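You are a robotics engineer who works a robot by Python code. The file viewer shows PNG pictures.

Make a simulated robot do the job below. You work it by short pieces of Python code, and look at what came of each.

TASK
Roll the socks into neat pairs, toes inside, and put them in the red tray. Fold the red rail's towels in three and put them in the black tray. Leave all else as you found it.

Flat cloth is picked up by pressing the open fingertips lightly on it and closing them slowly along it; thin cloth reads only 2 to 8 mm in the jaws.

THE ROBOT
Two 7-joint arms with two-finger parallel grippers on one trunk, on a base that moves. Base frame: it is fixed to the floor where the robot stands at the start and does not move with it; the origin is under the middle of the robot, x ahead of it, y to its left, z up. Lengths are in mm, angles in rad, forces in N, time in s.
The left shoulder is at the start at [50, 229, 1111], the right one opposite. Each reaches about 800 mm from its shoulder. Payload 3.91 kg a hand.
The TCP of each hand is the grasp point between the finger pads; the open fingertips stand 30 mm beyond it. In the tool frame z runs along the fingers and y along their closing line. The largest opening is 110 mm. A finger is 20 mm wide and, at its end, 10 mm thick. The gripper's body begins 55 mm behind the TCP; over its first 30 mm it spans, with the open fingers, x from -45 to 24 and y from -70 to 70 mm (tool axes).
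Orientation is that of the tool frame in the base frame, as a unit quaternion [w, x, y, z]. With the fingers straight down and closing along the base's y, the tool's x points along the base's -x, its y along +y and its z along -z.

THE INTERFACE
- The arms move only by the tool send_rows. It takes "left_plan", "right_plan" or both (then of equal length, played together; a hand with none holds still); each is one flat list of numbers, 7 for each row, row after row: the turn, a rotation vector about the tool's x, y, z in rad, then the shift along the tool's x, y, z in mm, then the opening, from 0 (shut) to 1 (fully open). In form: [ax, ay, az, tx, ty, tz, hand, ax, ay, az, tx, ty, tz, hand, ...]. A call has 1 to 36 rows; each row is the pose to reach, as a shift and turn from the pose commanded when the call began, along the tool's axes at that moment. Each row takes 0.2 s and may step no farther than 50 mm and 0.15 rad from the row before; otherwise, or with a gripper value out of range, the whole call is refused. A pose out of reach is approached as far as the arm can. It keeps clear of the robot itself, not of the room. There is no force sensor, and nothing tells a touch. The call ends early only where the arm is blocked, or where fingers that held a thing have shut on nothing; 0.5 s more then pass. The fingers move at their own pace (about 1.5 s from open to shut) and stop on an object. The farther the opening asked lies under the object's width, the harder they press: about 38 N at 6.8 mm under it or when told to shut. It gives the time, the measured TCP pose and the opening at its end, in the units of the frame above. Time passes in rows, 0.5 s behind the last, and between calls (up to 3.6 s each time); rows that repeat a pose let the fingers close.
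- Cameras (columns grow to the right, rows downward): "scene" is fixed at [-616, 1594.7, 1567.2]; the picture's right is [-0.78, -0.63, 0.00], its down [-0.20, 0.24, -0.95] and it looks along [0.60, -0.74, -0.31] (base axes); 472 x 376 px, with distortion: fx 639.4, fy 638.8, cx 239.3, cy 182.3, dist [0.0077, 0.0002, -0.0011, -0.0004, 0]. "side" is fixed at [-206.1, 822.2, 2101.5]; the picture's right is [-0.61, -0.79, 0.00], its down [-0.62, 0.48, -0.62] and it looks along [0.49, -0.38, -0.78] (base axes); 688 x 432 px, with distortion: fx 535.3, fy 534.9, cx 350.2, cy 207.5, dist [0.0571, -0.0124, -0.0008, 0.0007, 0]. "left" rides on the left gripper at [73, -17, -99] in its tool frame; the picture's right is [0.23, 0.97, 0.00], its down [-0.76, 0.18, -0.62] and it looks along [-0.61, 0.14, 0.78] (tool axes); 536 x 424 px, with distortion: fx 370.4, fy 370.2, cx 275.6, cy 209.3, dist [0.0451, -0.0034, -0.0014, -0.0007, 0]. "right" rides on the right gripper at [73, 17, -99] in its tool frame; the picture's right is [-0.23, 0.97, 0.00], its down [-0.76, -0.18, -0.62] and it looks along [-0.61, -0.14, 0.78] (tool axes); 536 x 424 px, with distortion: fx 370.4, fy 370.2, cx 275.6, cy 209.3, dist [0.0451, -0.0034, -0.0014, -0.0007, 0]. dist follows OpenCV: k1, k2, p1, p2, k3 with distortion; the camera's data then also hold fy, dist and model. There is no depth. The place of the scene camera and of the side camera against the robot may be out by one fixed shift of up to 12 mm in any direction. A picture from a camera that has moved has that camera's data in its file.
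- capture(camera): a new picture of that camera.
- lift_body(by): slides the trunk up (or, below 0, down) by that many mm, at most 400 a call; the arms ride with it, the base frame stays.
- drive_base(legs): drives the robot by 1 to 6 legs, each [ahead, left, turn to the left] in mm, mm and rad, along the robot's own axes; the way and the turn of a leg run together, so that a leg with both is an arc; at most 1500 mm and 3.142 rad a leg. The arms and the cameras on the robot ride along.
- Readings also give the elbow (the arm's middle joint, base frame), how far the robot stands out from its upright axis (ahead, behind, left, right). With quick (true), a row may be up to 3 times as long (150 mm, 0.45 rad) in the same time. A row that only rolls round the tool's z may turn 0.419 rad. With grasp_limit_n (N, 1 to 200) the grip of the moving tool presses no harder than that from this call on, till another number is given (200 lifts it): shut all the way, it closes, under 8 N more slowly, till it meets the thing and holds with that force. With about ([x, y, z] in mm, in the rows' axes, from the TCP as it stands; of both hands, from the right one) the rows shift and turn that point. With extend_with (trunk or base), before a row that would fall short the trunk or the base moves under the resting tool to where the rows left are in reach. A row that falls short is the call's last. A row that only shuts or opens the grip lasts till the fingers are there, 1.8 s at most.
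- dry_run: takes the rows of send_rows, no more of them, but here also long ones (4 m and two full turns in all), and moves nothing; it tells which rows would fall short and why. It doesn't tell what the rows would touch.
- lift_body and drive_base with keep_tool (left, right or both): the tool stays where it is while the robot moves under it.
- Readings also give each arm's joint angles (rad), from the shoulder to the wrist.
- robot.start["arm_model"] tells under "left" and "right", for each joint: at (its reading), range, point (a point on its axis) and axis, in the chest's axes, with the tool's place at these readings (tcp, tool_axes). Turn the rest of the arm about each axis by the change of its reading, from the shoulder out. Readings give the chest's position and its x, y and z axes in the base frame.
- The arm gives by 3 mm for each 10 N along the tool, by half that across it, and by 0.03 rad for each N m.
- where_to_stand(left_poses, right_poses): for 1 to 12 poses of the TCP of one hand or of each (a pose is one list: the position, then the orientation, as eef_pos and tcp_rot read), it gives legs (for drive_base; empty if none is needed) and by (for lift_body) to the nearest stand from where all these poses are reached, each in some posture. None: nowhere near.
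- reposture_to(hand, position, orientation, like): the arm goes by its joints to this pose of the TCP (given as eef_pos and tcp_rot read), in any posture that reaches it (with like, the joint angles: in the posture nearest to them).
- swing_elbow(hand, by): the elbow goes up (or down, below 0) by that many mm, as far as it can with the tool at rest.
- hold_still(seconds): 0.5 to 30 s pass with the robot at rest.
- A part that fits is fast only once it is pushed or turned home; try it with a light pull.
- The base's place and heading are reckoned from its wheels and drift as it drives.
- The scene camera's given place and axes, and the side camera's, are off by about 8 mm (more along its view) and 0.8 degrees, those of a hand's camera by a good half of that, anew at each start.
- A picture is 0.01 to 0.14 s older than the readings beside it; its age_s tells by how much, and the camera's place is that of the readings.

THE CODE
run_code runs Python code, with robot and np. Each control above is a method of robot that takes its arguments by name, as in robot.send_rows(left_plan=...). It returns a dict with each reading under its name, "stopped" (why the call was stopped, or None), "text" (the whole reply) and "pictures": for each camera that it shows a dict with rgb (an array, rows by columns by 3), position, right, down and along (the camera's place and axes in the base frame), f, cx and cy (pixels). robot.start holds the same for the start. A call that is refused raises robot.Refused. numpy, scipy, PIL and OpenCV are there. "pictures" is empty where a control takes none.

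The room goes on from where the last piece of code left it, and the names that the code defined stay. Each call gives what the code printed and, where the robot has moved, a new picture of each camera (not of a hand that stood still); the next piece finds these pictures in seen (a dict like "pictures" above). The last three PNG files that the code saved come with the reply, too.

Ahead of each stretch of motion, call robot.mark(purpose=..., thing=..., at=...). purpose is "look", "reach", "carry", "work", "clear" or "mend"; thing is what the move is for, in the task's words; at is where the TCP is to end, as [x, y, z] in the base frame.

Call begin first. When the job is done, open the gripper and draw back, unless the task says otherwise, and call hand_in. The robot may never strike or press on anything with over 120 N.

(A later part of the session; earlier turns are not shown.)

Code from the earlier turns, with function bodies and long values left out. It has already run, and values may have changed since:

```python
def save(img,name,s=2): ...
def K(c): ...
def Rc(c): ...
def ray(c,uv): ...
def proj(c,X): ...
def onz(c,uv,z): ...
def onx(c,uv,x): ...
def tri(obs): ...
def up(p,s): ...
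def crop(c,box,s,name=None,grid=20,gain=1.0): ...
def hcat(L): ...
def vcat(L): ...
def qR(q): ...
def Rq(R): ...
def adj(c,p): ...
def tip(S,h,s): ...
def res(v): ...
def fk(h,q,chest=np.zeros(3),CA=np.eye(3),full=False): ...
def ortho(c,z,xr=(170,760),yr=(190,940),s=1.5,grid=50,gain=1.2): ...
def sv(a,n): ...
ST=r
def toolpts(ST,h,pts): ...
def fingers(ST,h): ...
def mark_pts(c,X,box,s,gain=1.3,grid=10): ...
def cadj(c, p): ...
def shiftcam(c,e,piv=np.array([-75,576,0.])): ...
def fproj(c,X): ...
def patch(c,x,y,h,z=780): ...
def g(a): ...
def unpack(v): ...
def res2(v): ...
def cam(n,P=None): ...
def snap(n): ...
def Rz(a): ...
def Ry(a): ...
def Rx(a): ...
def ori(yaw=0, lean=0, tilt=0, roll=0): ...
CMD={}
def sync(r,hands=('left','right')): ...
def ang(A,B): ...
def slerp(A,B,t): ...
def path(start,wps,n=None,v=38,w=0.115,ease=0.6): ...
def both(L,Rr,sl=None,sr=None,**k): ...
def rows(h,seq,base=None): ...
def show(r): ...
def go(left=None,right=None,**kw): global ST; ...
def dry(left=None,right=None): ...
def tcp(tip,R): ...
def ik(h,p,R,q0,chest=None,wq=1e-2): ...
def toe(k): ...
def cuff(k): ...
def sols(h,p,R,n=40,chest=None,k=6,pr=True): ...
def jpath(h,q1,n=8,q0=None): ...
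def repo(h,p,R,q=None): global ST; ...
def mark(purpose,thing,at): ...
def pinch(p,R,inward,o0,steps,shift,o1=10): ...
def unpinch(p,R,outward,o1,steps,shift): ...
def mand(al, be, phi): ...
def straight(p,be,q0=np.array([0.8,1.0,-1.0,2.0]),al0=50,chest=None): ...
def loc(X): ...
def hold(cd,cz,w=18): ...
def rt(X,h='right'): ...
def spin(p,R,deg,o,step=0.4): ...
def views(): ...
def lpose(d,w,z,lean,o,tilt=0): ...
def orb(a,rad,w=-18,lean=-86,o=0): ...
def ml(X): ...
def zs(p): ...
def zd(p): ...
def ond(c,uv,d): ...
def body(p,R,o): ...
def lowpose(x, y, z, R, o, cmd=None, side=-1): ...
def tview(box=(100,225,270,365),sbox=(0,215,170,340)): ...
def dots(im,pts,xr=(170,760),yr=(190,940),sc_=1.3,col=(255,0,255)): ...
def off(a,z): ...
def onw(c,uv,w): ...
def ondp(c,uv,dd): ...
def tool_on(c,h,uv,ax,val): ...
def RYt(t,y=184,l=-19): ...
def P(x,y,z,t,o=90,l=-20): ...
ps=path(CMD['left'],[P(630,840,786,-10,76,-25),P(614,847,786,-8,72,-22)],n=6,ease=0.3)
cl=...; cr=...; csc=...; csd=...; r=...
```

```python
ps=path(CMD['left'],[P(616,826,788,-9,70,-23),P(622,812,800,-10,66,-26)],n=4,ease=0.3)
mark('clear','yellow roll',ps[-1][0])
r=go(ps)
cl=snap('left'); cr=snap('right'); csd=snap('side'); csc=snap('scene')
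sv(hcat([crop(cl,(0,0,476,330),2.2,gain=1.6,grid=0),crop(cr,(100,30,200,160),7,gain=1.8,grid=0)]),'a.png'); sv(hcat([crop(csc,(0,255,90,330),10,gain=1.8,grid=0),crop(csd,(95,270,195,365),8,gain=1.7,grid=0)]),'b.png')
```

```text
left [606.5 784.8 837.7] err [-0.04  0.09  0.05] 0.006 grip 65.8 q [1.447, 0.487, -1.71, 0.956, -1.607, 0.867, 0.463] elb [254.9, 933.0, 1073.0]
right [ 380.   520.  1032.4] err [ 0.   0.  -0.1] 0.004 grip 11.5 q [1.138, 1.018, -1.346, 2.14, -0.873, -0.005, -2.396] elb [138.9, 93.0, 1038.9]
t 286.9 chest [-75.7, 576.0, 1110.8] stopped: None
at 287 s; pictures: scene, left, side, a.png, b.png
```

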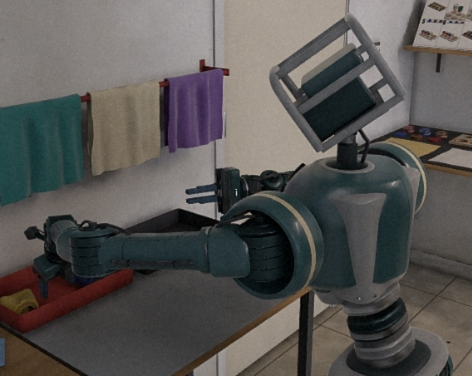

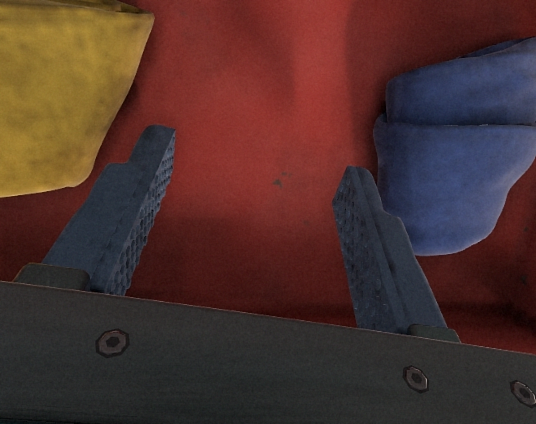

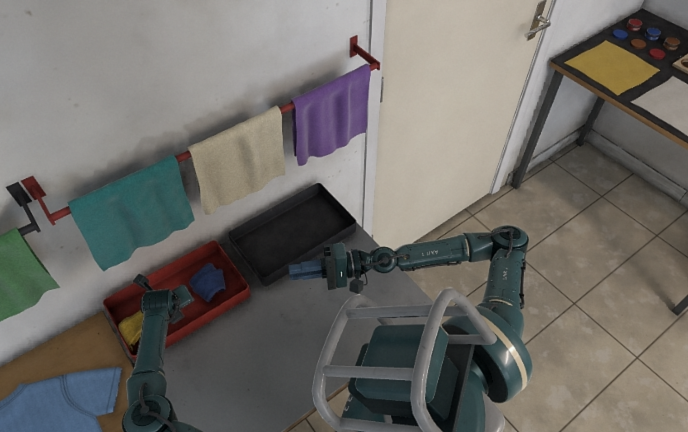

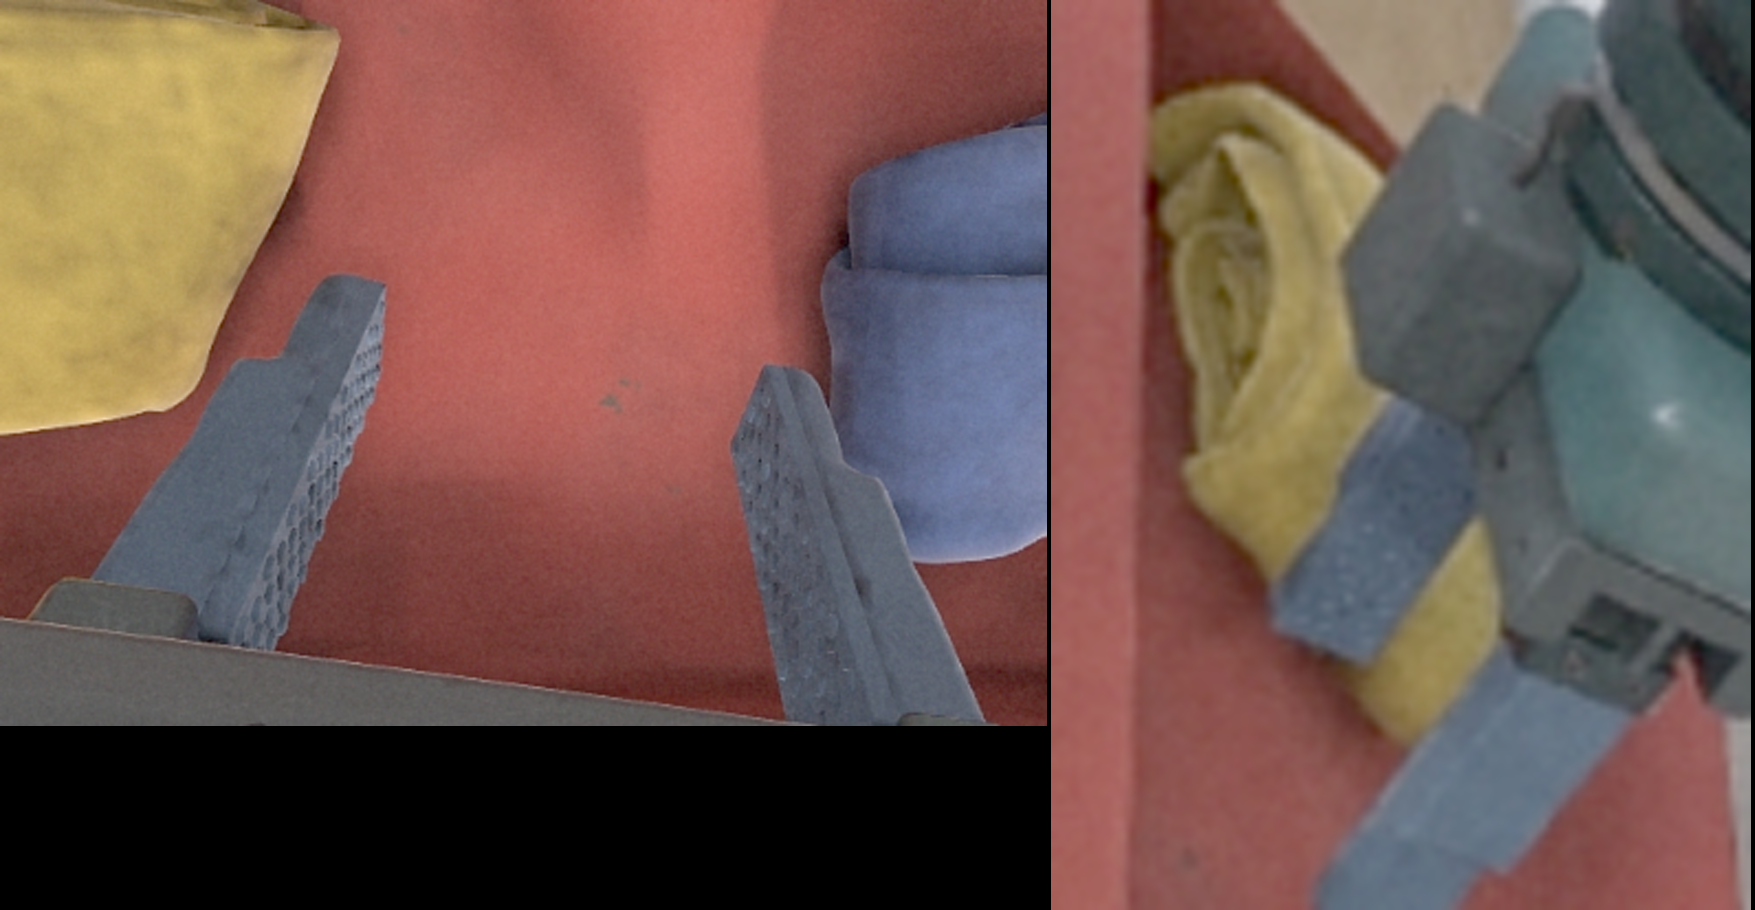

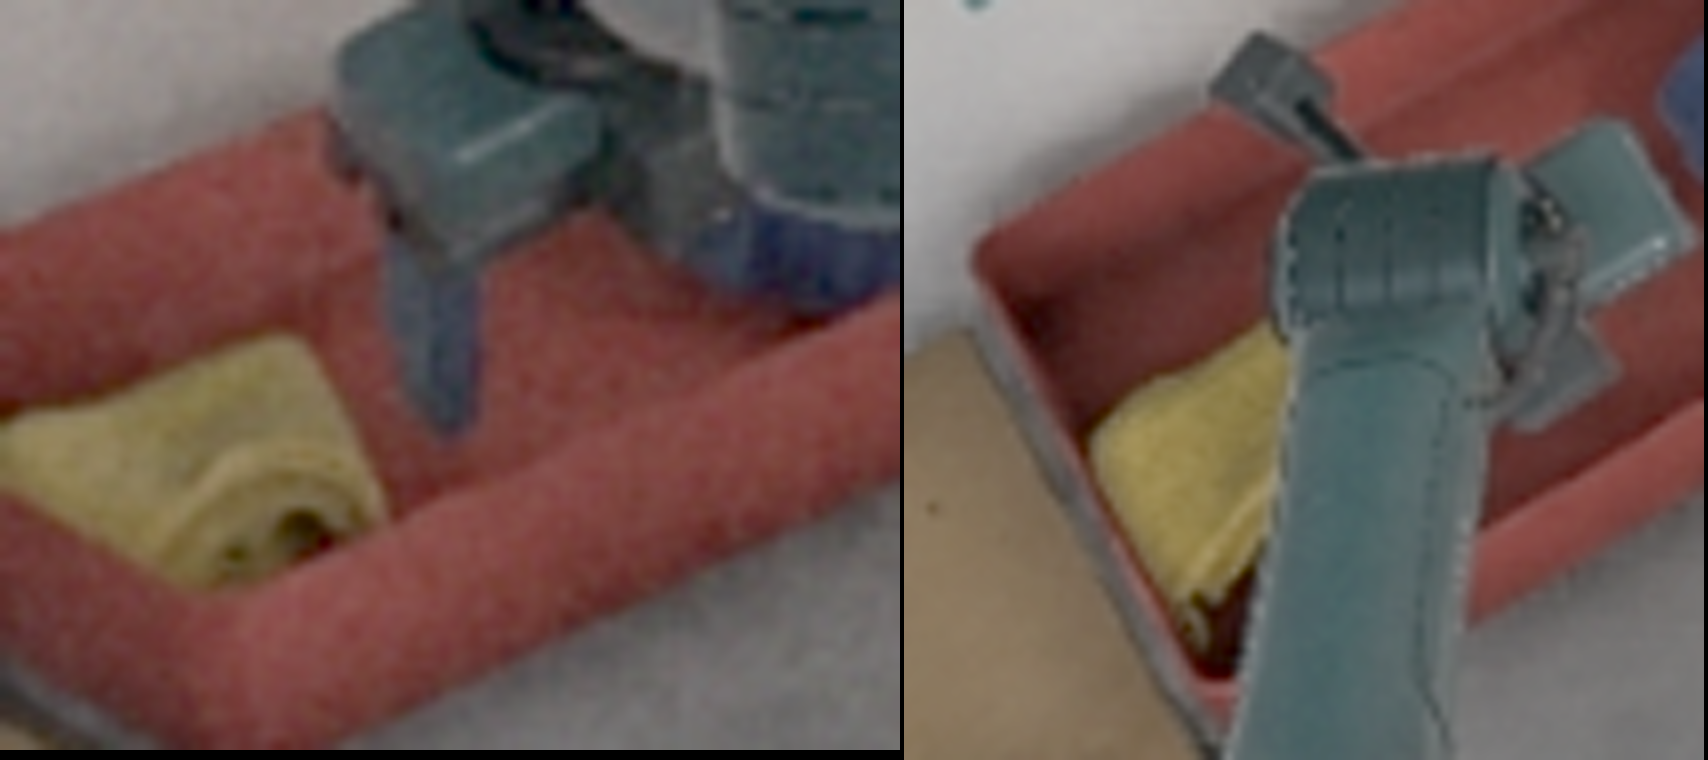

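```python
ps=path(CMD['left'],[P(644,808,787,-8,62,-29),P(644,830,786,-6,60,-30),P(642,848,792,-5,58,-30),P(640,860,806,-4,56,-30)],n=11,ease=0.3)
r=dry(ps)
for a in ps[-3:]:
    B,F=body(*a); k=np.argsort(B[:,2])[:2]
    print(a[0].round(),'body',B[k].round().tolist(),'upper',F[2].round(),'low',F[np.argmin(F[:,2])].round())
if 'every row' in r['text']:
    mark('mend','yellow roll',ps[-1][0])
    r=go(ps)
    cl=snap('left'); cr=snap('right'); csd=snap('side'); csc=snap('scene')
    sv(hcat([crop(cl,(0,0,476,330),2.2,gain=1.6,grid=0),crop(cr,(100,30,200,160),7,gain=1.8,grid=0)]),'a.png'); sv(hcat([crop(csc,(0,255,90,330),10,gain=1.8,grid=0),crop(csd,(95,270,195,365),8,gain=1.7,grid=0)]),'b.png')
```

```text
every row is in reach
[625. 825. 828.] body [[560.0, 900.0, 847.0], [554.0, 760.0, 857.0]] upper [630. 794. 799.] low [633. 862. 795.]
[625. 830. 833.] body [[559.0, 904.0, 853.0], [554.0, 765.0, 862.0]] upper [630. 800. 804.] low [632. 866. 800.]
[624. 834. 839.] body [[558.0, 908.0, 859.0], [553.0, 768.0, 867.0]] upper [629. 804. 810.] low [632. 870. 806.]
left [623.9 833.9 838.8] err [-0.16 -0.26 -0.41] 0.003 grip 57.0 q [1.473, 0.511, -1.785, 0.904, -1.648, 0.805, 0.461] elb [253.1, 938.9, 1078.1]
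right [ 380.1  520.  1032.2] err [ 0.1  0.  -0.3] 0.004 grip 11.5 q [1.143, 1.019, -1.349, 2.142, -0.871, -0.005, -2.395] elb [138.9, 93.0, 1038.9]
t 289.5 chest [-75.5, 575.9, 1109.8] stopped: None
at 290 s; pictures: scene, left, side, a.png, b.png
```

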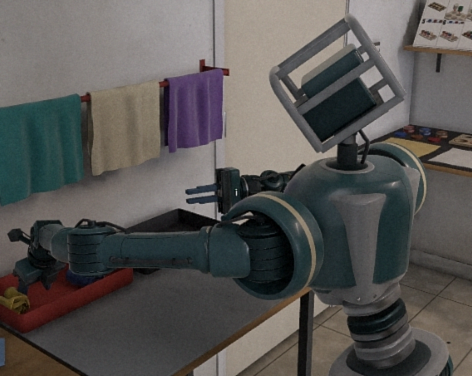

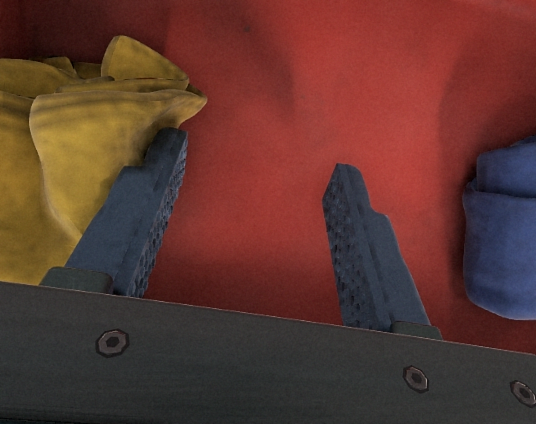

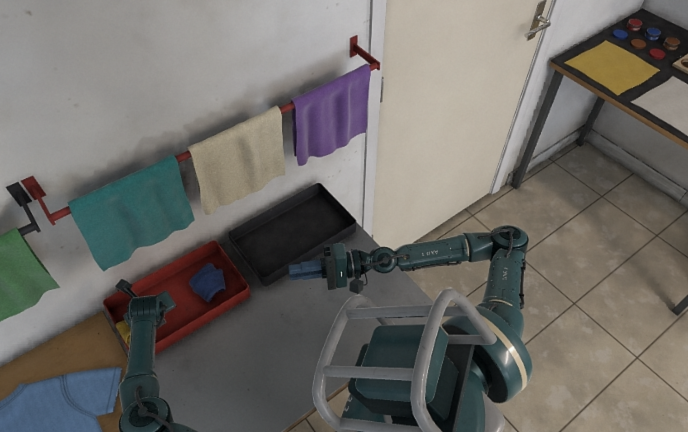

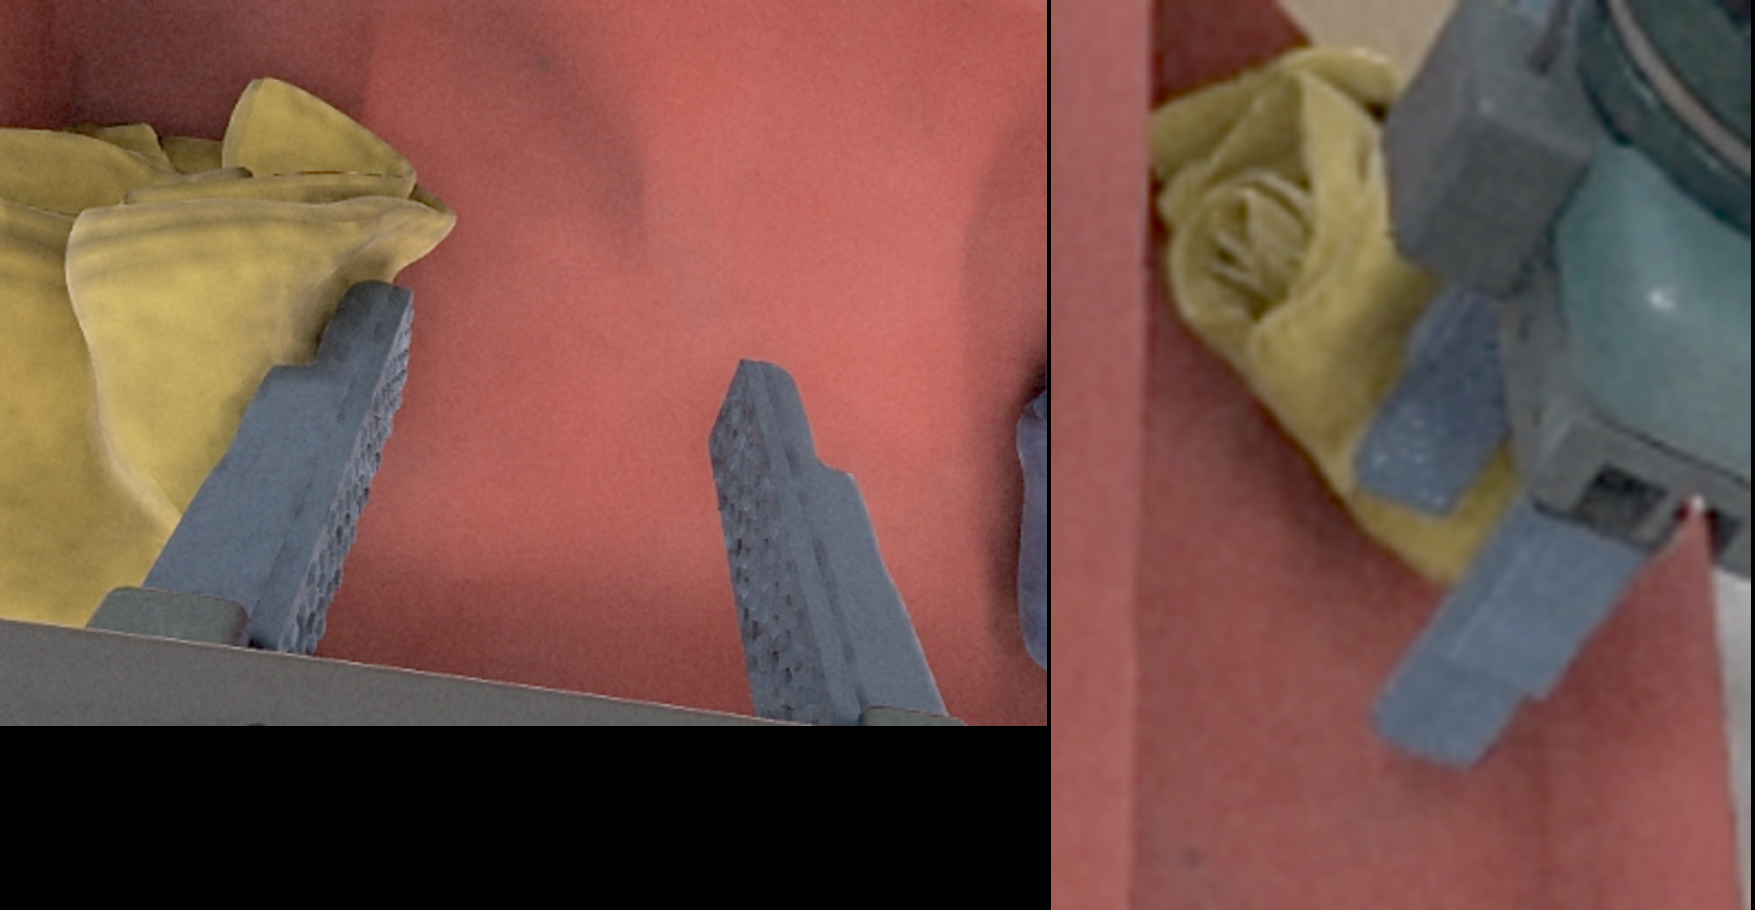

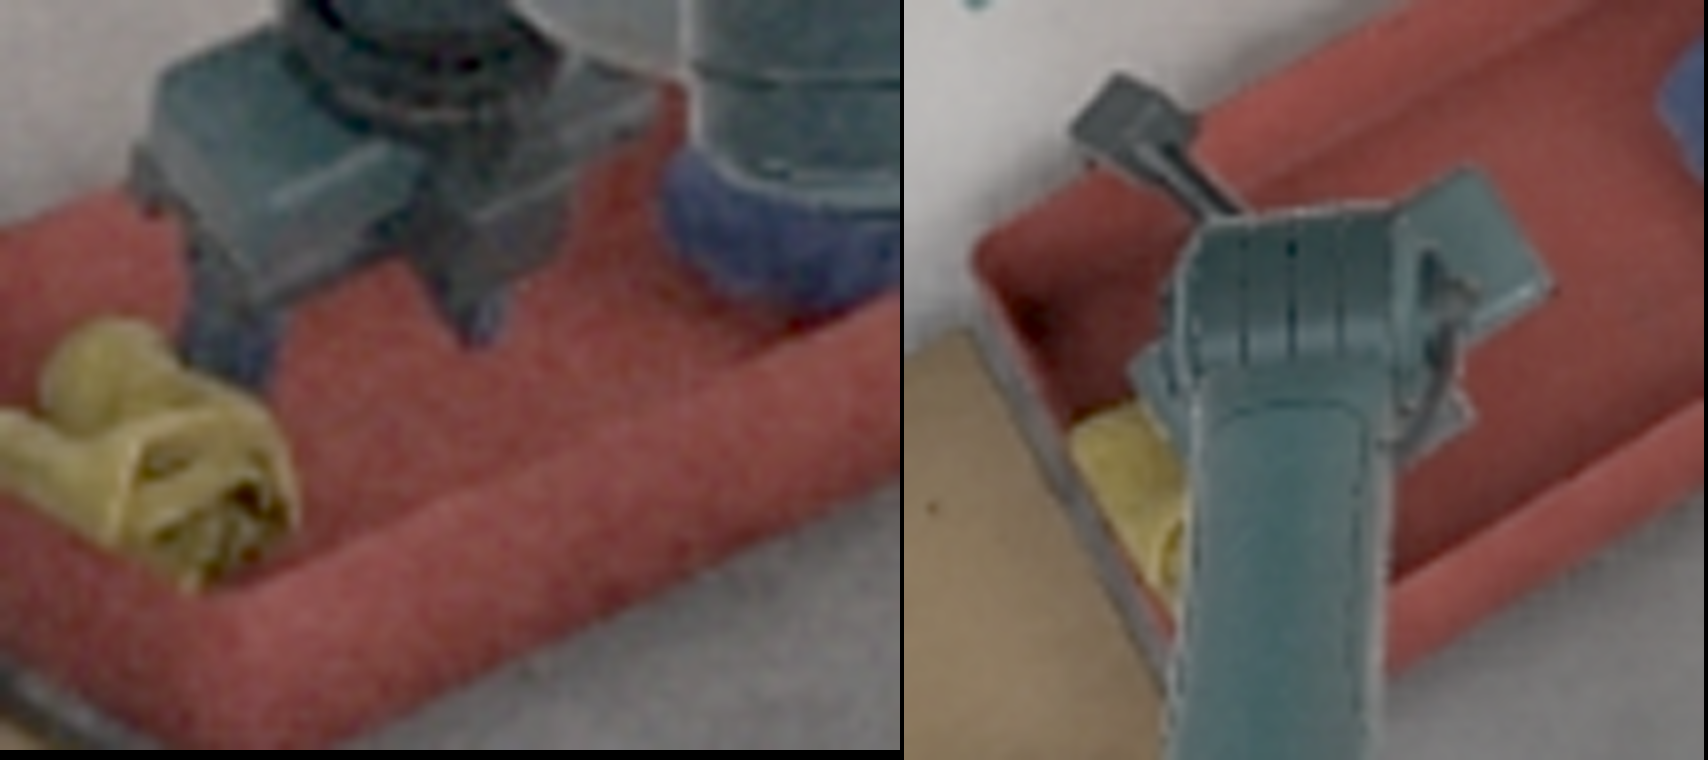

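```python
ps=path(CMD['left'],[P(640,842,803,-5,54,-30),P(638,818,806,-6,50,-30),P(622,800,835,-6,46,-28),P(590,790,875,-4,44,-26)],n=8,ease=0.3)
mark('clear','yellow roll',ps[-1][0])
r=go(ps)
cl=snap('left'); cr=snap('right'); csd=snap('side'); csc=snap('scene')
sv(hcat([crop(cl,(0,0,476,330),2.2,gain=1.6,grid=0),crop(cr,(100,30,200,160),7,gain=1.8,grid=0)]),'a.png'); sv(hcat([crop(csc,(0,255,90,330),10,gain=1.8,grid=0),crop(csd,(95,270,195,365),8,gain=1.7,grid=0)]),'b.png')
```

```text
left [575.7 770.4 909.1] err [-0.51  0.25  0.81] 0.004 grip 43.8 q [1.644, 0.555, -1.801, 1.239, -1.705, 1.021, 0.749] elb [247.9, 951.9, 1125.0]
right [ 379.9  520.  1032.4] err [-0.1  0.  -0.1] 0.004 grip 11.5 q [1.141, 1.019, -1.349, 2.142, -0.871, -0.005, -2.395] elb [138.9, 93.0, 1038.9]
t 291.5 chest [-75.7, 575.9, 1109.9] stopped: None
at 292 s; pictures: scene, left, side, a.png, b.png
```

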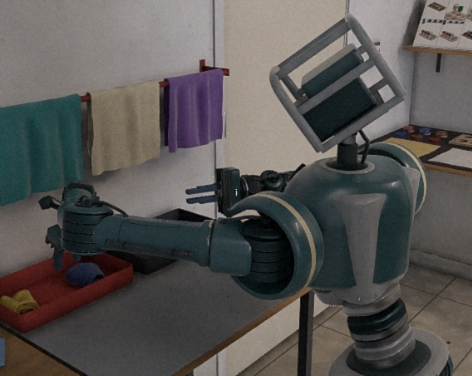

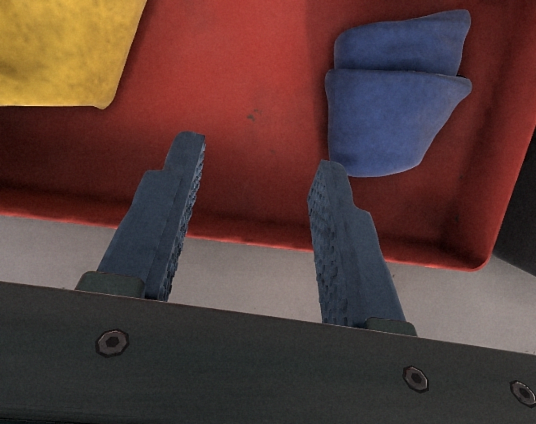

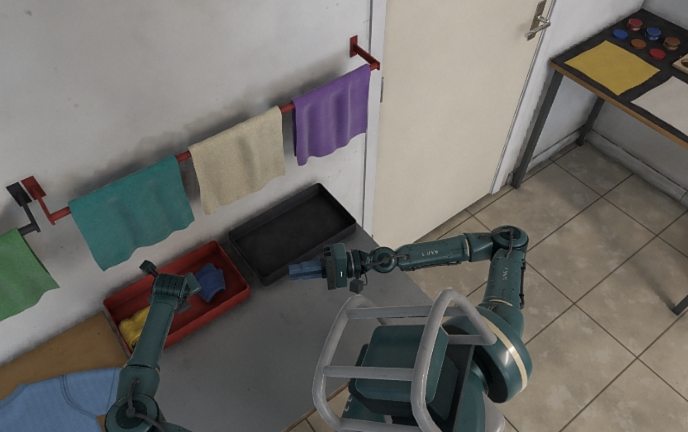

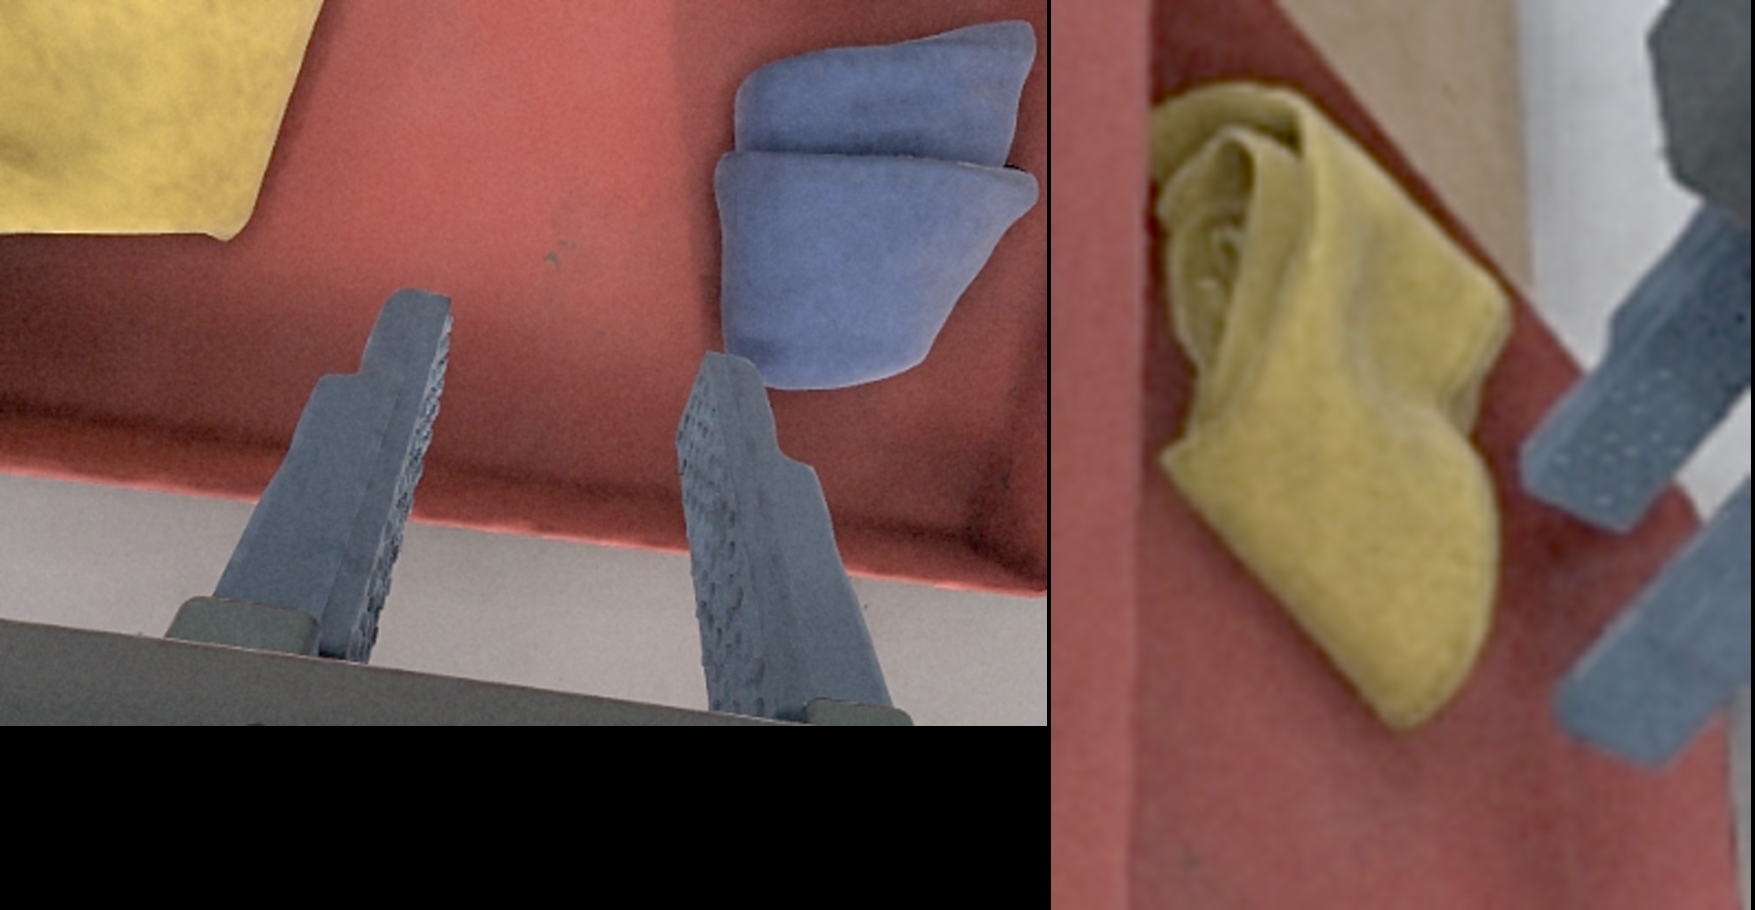

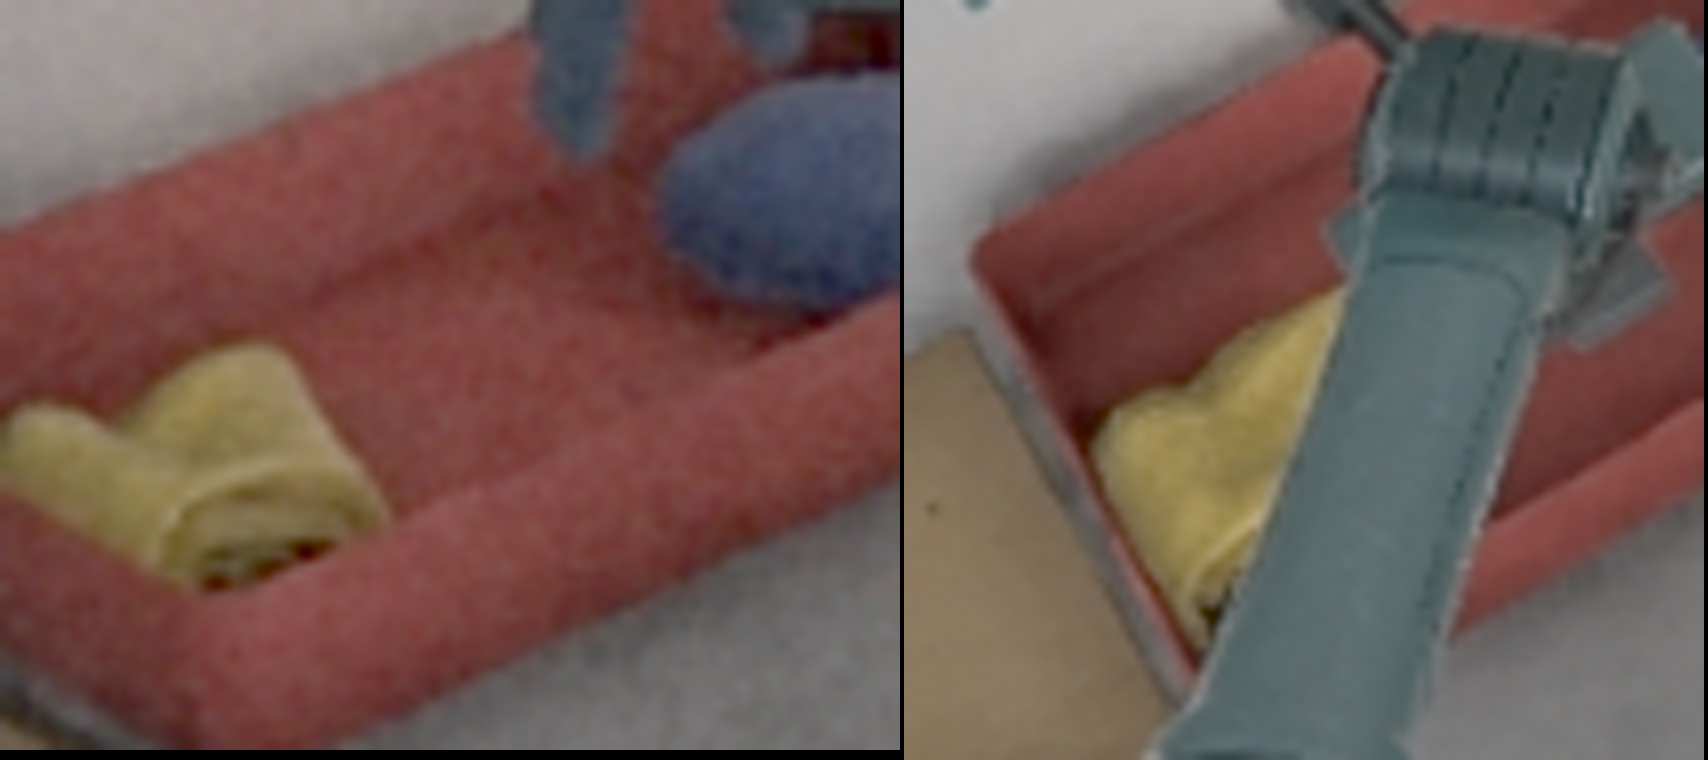

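```python
csd=snap('side'); csc=snap('scene'); cr=snap('right')
sv(hcat([crop(csd,(40,140,220,290),6,gain=1.7,grid=10),crop(cr,(290,0,536,290),3.1,gain=1.7)]),'a.png')
sv(crop(csc,(0,55,240,215),8,gain=1.9,grid=10),'b.png')
sv(crop(csd,(180,50,390,225),6.5,gain=1.7,grid=10),'c.png')
p_,R_,Pj,Aj=fk('left',np.array(ST['left_joint angles']),np.array(ST['chest position']),full=True); print(np.array(Pj).round(),p_.round())
print(np.linalg.norm(Pj[3]-Pj[1]),np.linalg.norm(Pj[5]-Pj[3]),np.linalg.norm(p_-Pj[5]))
```

```text
[[ -26.  740. 1110.]
 [ -26.  805. 1110.]
 [  53.  854. 1116.]
 [ 248.  952. 1125.]
 [ 335.  908. 1112.]
 [ 493.  784. 1080.]
 [ 517.  780. 1031.]] [576. 771. 909.]
310.6444249094643 300.62743827132124 190.00065493827614
at 292 s; pictures: a.png, b.png, c.png
```

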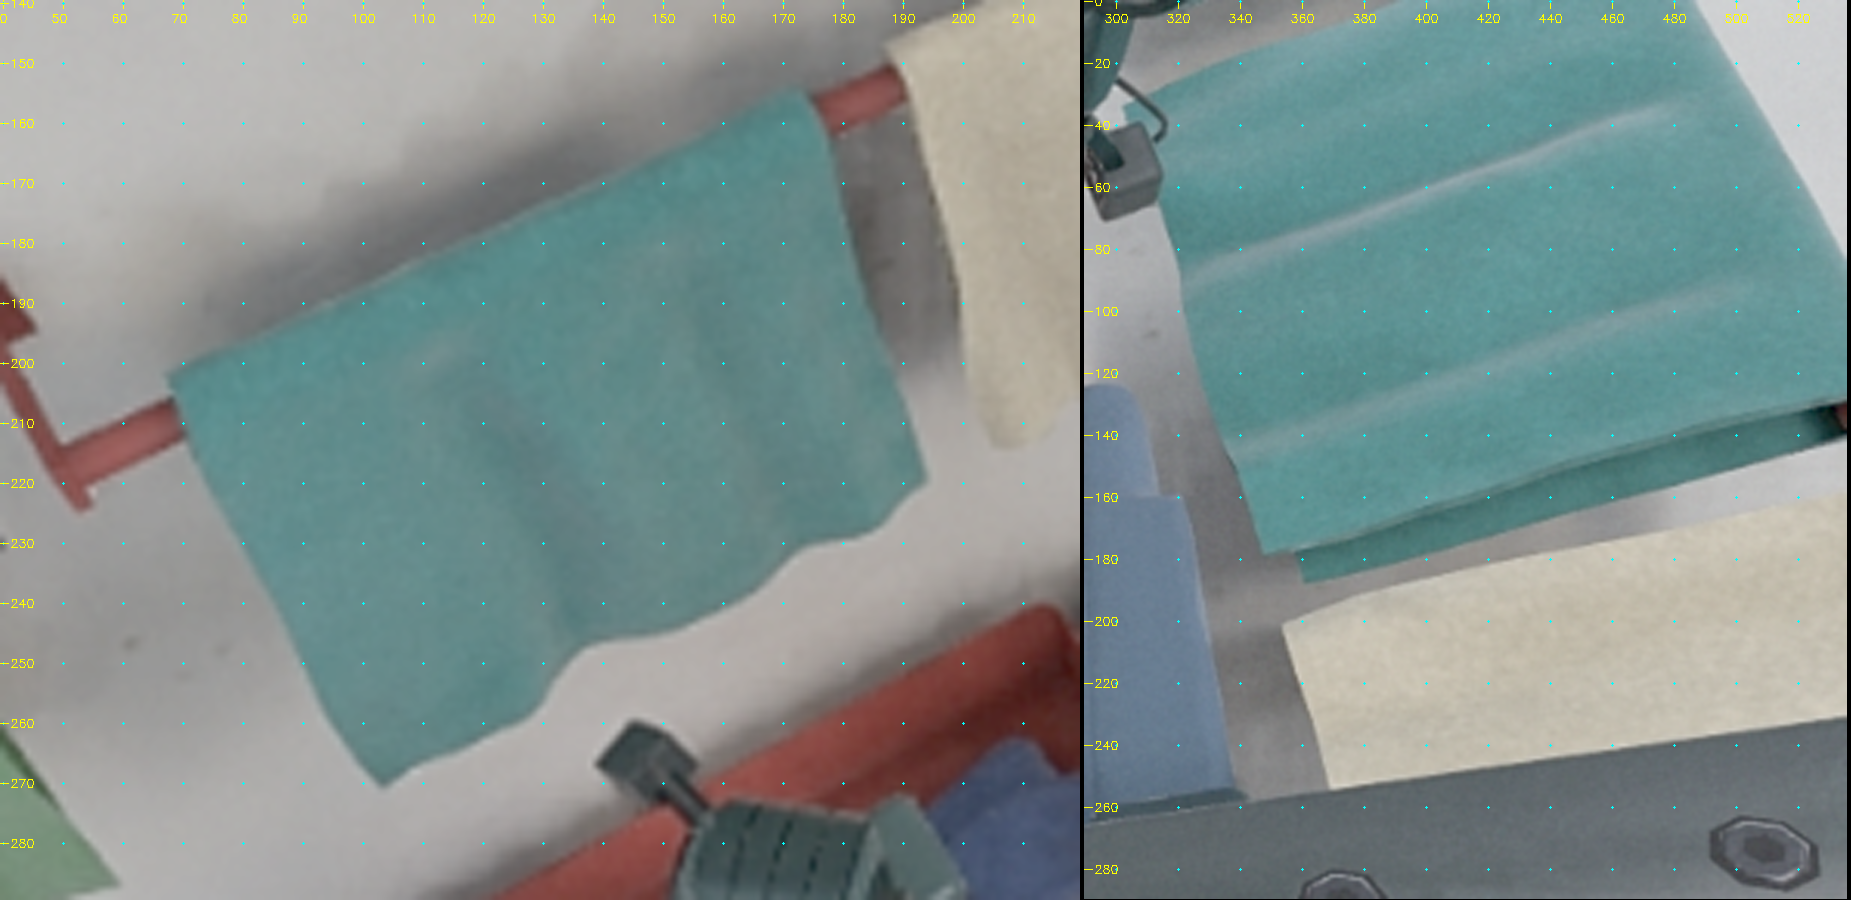

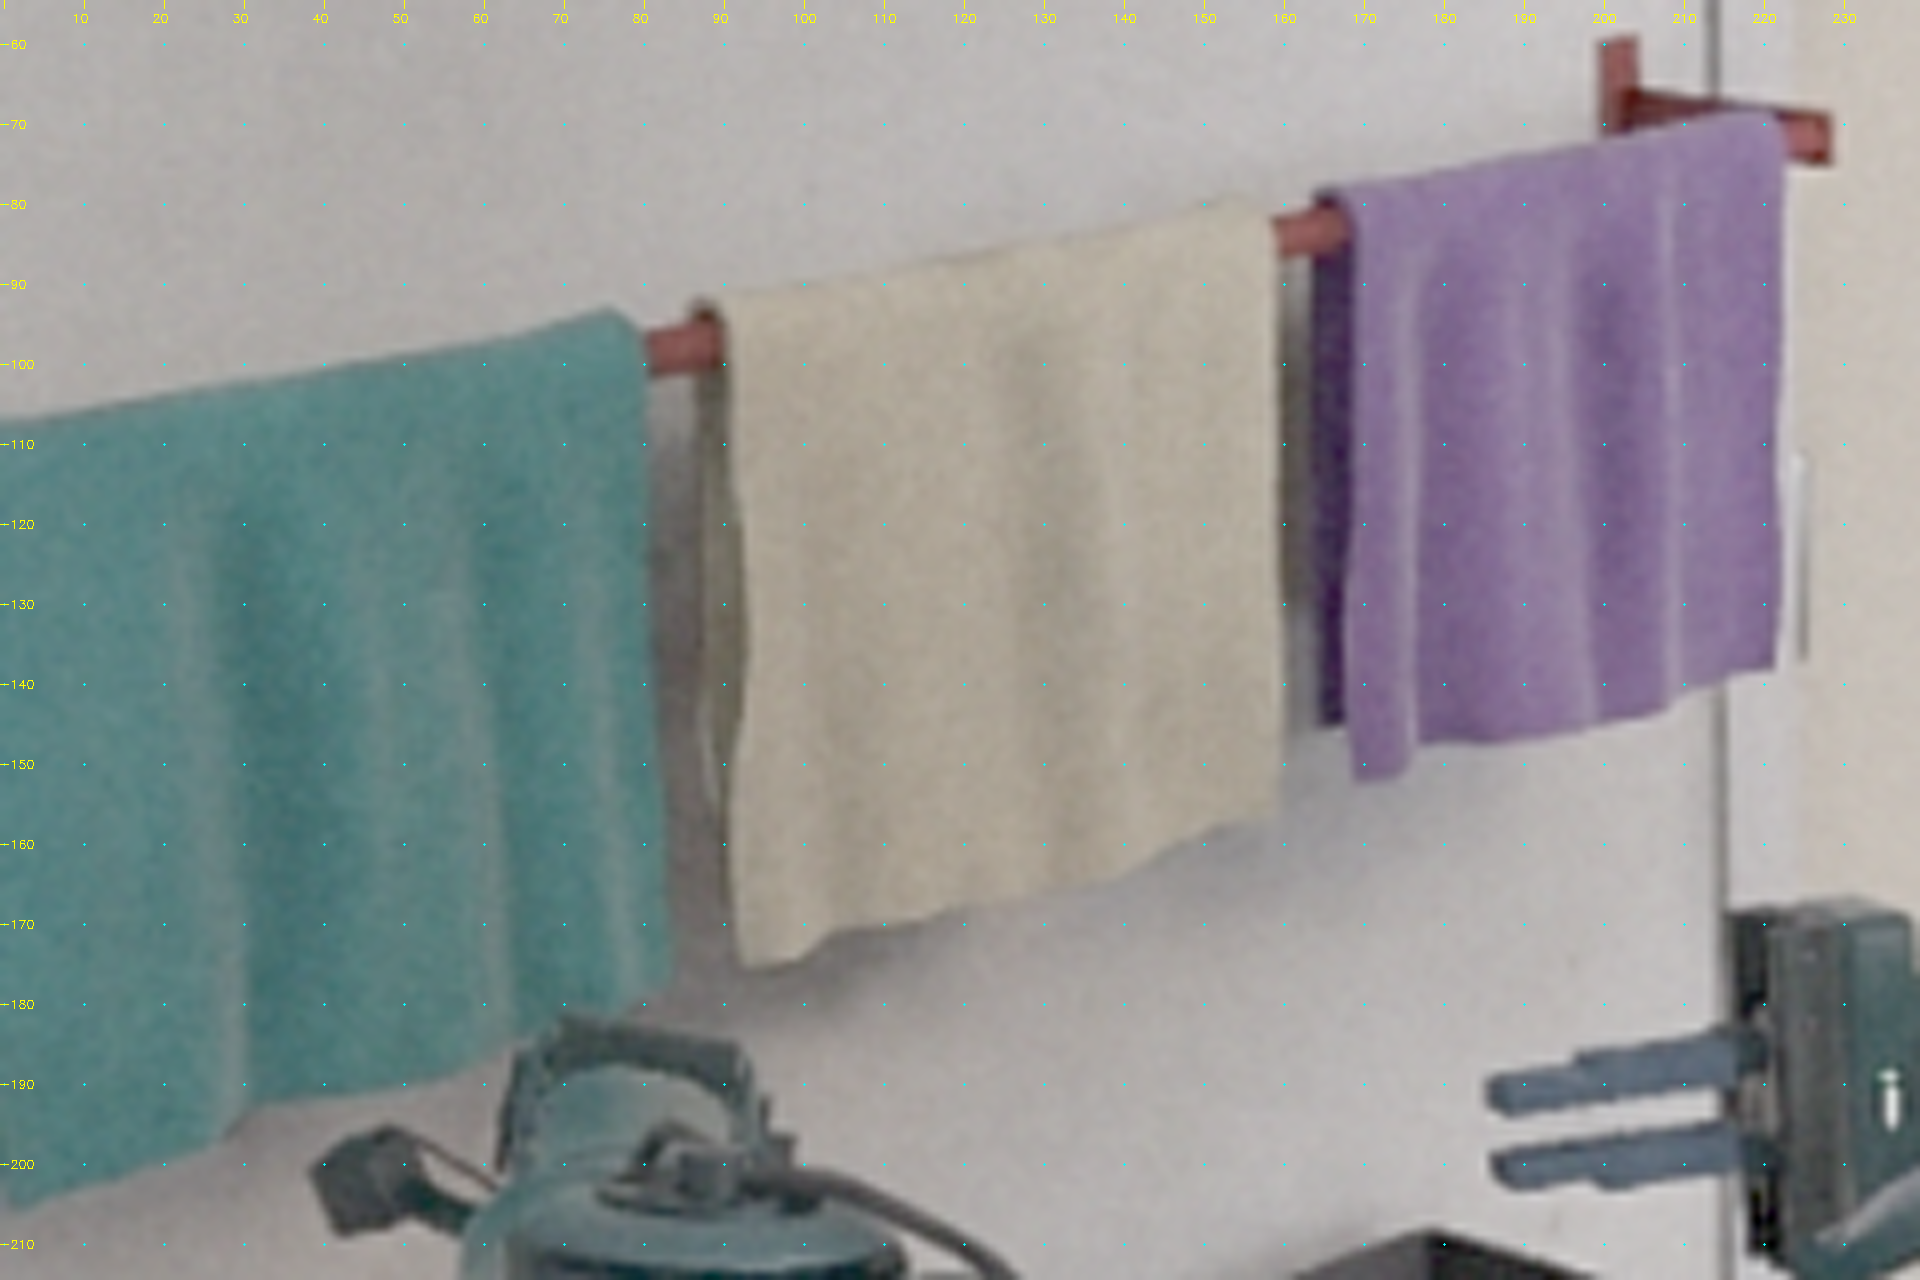

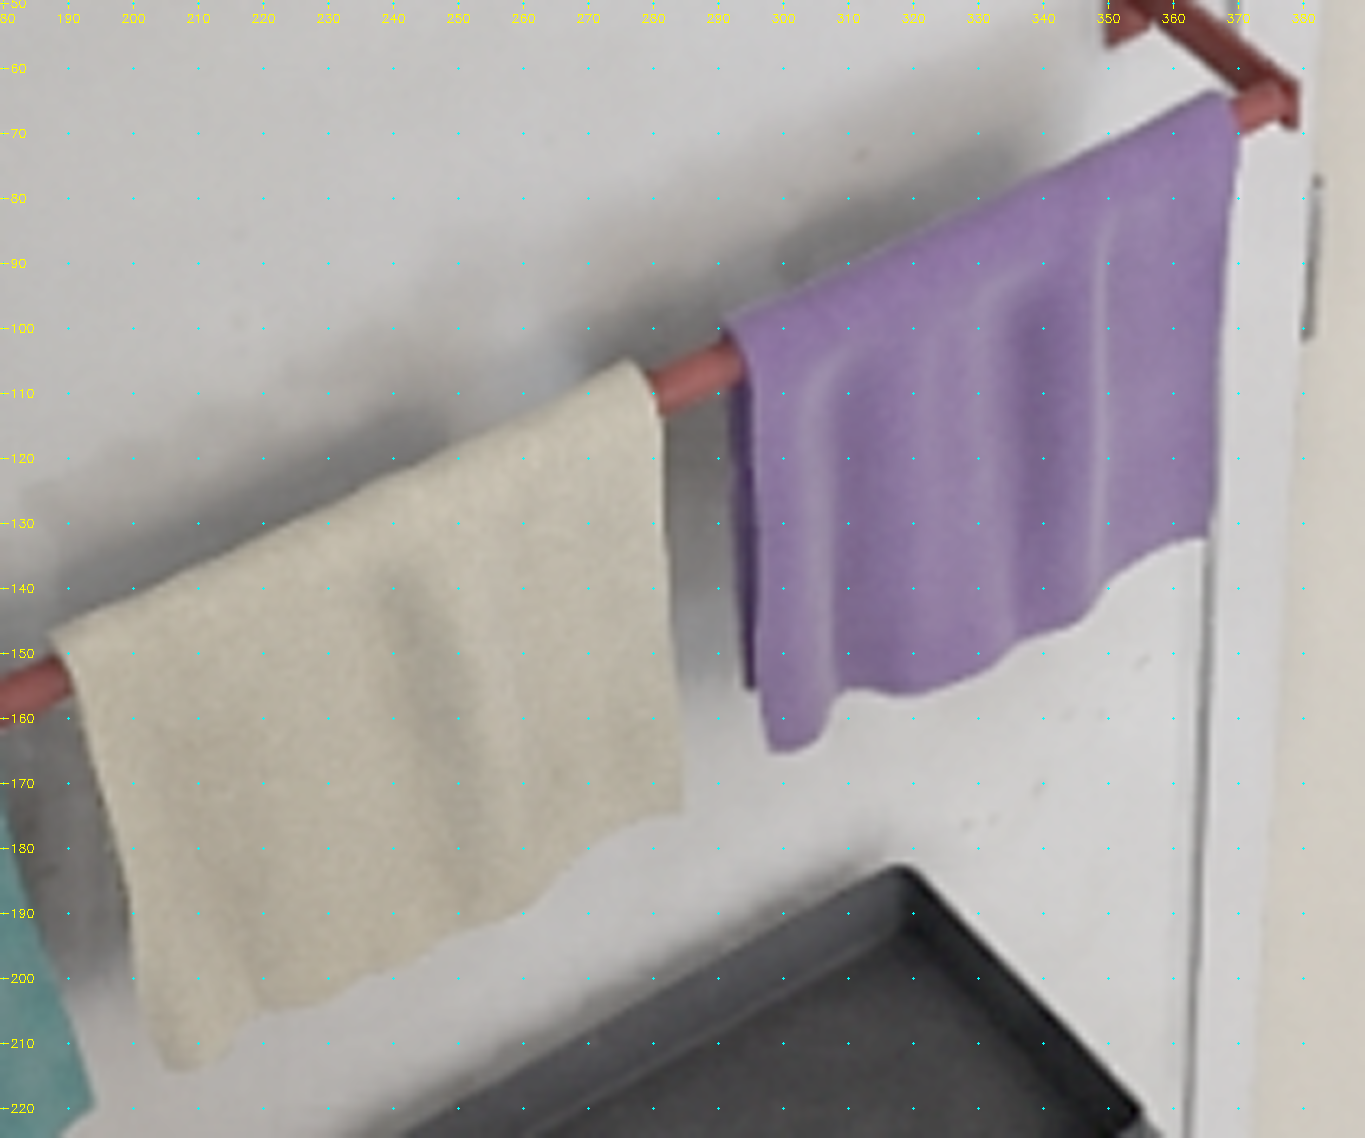

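```python
for nm,o_ in (('teal FR',[(csd,(194,219.5)),(cr,(347,178)),(csc,(83,177))]),('teal FL',[(csd,(103.5,270.5)),(cr,(302,33))]),('beige FR',[(csd,(284.5,174.5)),(csc,(159,156.5))]),('beige FL',[(csd,(203,210)),(csc,(92,175)),(cr,(353.5,202))]),('purple FR',[(csd,(365,132)),(csc,(221,138))]),('purple FL',[(csd,(297.5,164.5)),(csc,(168.5,152))]),('purple BL',[(csd,(294,155.5)),(csc,(164,145))]),
   ('teal top R',[(csd,(173,154.5)),(csc,(76,93))]),('beige top L',[(csd,(187.5,147)),(csc,(87,92))]),('beige top R',[(csd,(276.5,105)),(csc,(153,79.5))]),('purple top L',[(csd,(291,99)),(csc,(164.5,78))]),('purple top R',[(csd,(366,63.5)),(csc,(219,68.5))])):
    X,e=tri(o_); print(nm,X.round(1),e)
print('teal BR',[onx(cr,(360.5,187),x).round() for x in (670,680,690)])
hem={'teal':[(103.5,270.5),(108,267),(118,263),(128,258),(132,252),(138,247),(150,245),(160,241),(166,237),(174,230.5),(185,228),(194,219.5)],
'beige':[(203,210),(208,214),(213,212),(218,206),(228,204),(240,198),(250,193),(260,190),(268,181),(277,176),(284.5,174.5)],
'purple':[(297.5,164.5),(302,165),(306,162),(308,156),(312,155.5),(320,156),(330,153),(336,148),(345,145.5),(349,140),(358,134),(365,132)]}
for k_,v_ in hem.items():
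    H=np.array([onz(csd,u,1046) for u in v_]); print(k_,H[:,:2].round().tolist(),'len',np.linalg.norm(np.diff(H,axis=0),axis=1).sum().round())
```

```text
teal FR [ 649.6  654.5 1051.2] [array([-0.7,  0. ]), array([-0.7,  0.3]), array([ 0.6, -0.3])]
teal FL [ 642.7  881.  1045.9] [array([-0. ,  0.3]), array([0.4, 0.4])]
beige FR [ 646.   395.1 1045.8] [array([-0.2, -0.1]), array([0.2, 0.1])]
beige FL [ 657.   624.5 1050.8] [array([0.1, 1.9]), array([-0.8, -1.5]), array([-0.1,  2.6])]
purple FR [ 647.   125.3 1044.3] [array([-0.4, -0.2]), array([0.4, 0.1])]
purple FL [ 654.8  348.4 1046.9] [array([-0.3, -0.1]), array([0.3, 0.1])]
purple BL [ 674.7  345.4 1063.3] [array([-0.5, -0.2]), array([0.4, 0.1])]
teal top R [ 665.2  644.7 1259.8] [array([-0.8, -0.3]), array([0.6, 0.3])]
beige top L [ 670.1  608.5 1256.6] [array([-0.5, -0.2]), array([0.4, 0.2])]
beige top R [ 672.8  379.5 1257.1] [array([-1.1, -0.5]), array([0.9, 0.4])]
purple top L [ 669.6  339.8 1256.9] [array([-0.7, -0.3]), array([0.6, 0.2])]
purple top R [ 667.4  112.4 1257.6] [array([-0., -0.]), array([0., 0.])]
teal BR [array([ 670.,  649., 1063.]), array([ 680.,  654., 1063.]), array([ 690.,  658., 1064.])]
teal [[643.0, 881.0], [646.0, 869.0], [643.0, 847.0], [642.0, 824.0], [653.0, 810.0], [658.0, 793.0], [646.0, 769.0], [643.0, 745.0], [645.0, 729.0], [651.0, 706.0], [643.0, 681.0], [653.0, 652.0]] len 240.0
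beige [[666.0, 621.0], [648.0, 617.0], [646.0, 604.0], [656.0, 585.0], [646.0, 562.0], [645.0, 528.0], [645.0, 500.0], [638.0, 474.0], [652.0, 442.0], [653.0, 413.0], [645.0, 395.0]] len 251.0
purple [[655.0, 348.0], [646.0, 339.0], [649.0, 324.0], [664.0, 307.0], [659.0, 298.0], [644.0, 281.0], [637.0, 253.0], [643.0, 229.0], [636.0, 203.0], [646.0, 181.0], [650.0, 147.0], [645.0, 126.0]] len 244.0
at 292 s; pictures: none, as the robot has not moved
```

```python
def RW(h,al):
    a=np.radians(al); z=np.array([np.cos(a),0,np.sin(a)]); x=np.array([0,1. if h=='left' else -1.,0]); return np.c_[x,np.cross(z,x),z]
def TP(h,x,y,z,al,o): R=RW(h,al); return (tcp([x,y,z],R),R,o)
cyc=[(600,1030,35),(655,1060,40),(560,1130,20),(430,1270,-10),(335,1345,-35),(450,1260,-60),(515,1190,-70),(470,1080,-80),(330,980,-90),(240,915,-90),(380,790,-90),(490,790,-90),(390,900,-90),(270,795,-90),(400,960,-70),(680,945,-35),(640,880,-55),(590,800,-72)]
def track(h,q,yc,y0,zc=1020,x0=-83,pr=True):
    ch=np.array([x0+4,y0-2,zc]); sg=1 if h=='left' else -1; Q=[]
    for a,b in zip(cyc,cyc[1:]):
        for t in np.linspace(0,1,5)[1:]:
            c=np.array(a)+t*(np.array(b)-np.array(a)); p,R,_=TP(h,c[0],yc+sg*94,c[1],c[2],0)
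            q,e=ik(h,p,R,q,ch,wq=0.3)
        Q.append(q)
        if pr: print(b,q.round(2),round(e,1),fk(h,q,ch,full=True)[2][3].round())
    return np.array(Q)
for h in ('left','right'):
    sg=1 if h=='left' else -1
    p,R,_=TP(h,600,395+sg*94,1030,35,0); S_=sols(h,p,R,n=30,chest=[-79,393,1020],k=8)
```

```text
m 0.72 [ 0.92  0.32 -0.96  1.45 -1.29 -0.86  0.23] elbow [216. 703. 847.]
  m 0.54 [ 0.73  0.14 -0.63  1.45 -1.52 -0.61  0.17] elbow [190. 654. 802.]
  m 0.30 [ 0.61 -0.11 -0.31  1.45 -1.92 -0.33  0.26] elbow [163. 583. 779.]
  m 0.27 [ 1.79  0.26 -2.3   1.45 -0.46 -1.54  0.81] elbow [ 270.  688. 1072.]
  m 0.17 [ 1.09  0.4  -1.23  1.45  2.01  1.03 -2.83] elbow [234. 725. 889.]
  m 0.13 [ 0.57 -0.28 -0.11  1.45  0.59  0.18 -2.43] elbow [149. 535. 781.]
  m 0.00 [ 0.57 -0.4   0.03  1.45  2.83 -0.16  1.48] elbow [142. 502. 790.]
  m 0.76 [ 1.34  0.42 -1.61  1.45 -0.92 -1.25  0.45] elbow [254.  55. 954.]
  m 0.74 [ 0.98  0.34 -1.06  1.45 -1.23 -0.93  0.26] elbow [224.  77. 862.]
  m 0.52 [ 0.73  0.12 -0.62  1.45 -1.54 -0.6   0.17] elbow [189. 138. 801.]
  m 0.25 [ 1.24  0.42 -1.46  1.45  2.14  1.17 -2.75] elbow [247.  56. 928.]
  m 0.25 [ 0.6  -0.15 -0.26  1.45 -2.03 -0.29  0.32] elbow [160. 217. 779.]
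  m 0.12 [ 0.58 -0.28 -0.12  1.45  0.61  0.19 -2.46] elbow [149. 252. 781.]
at 292 s; pictures: none, as the robot has not moved
```

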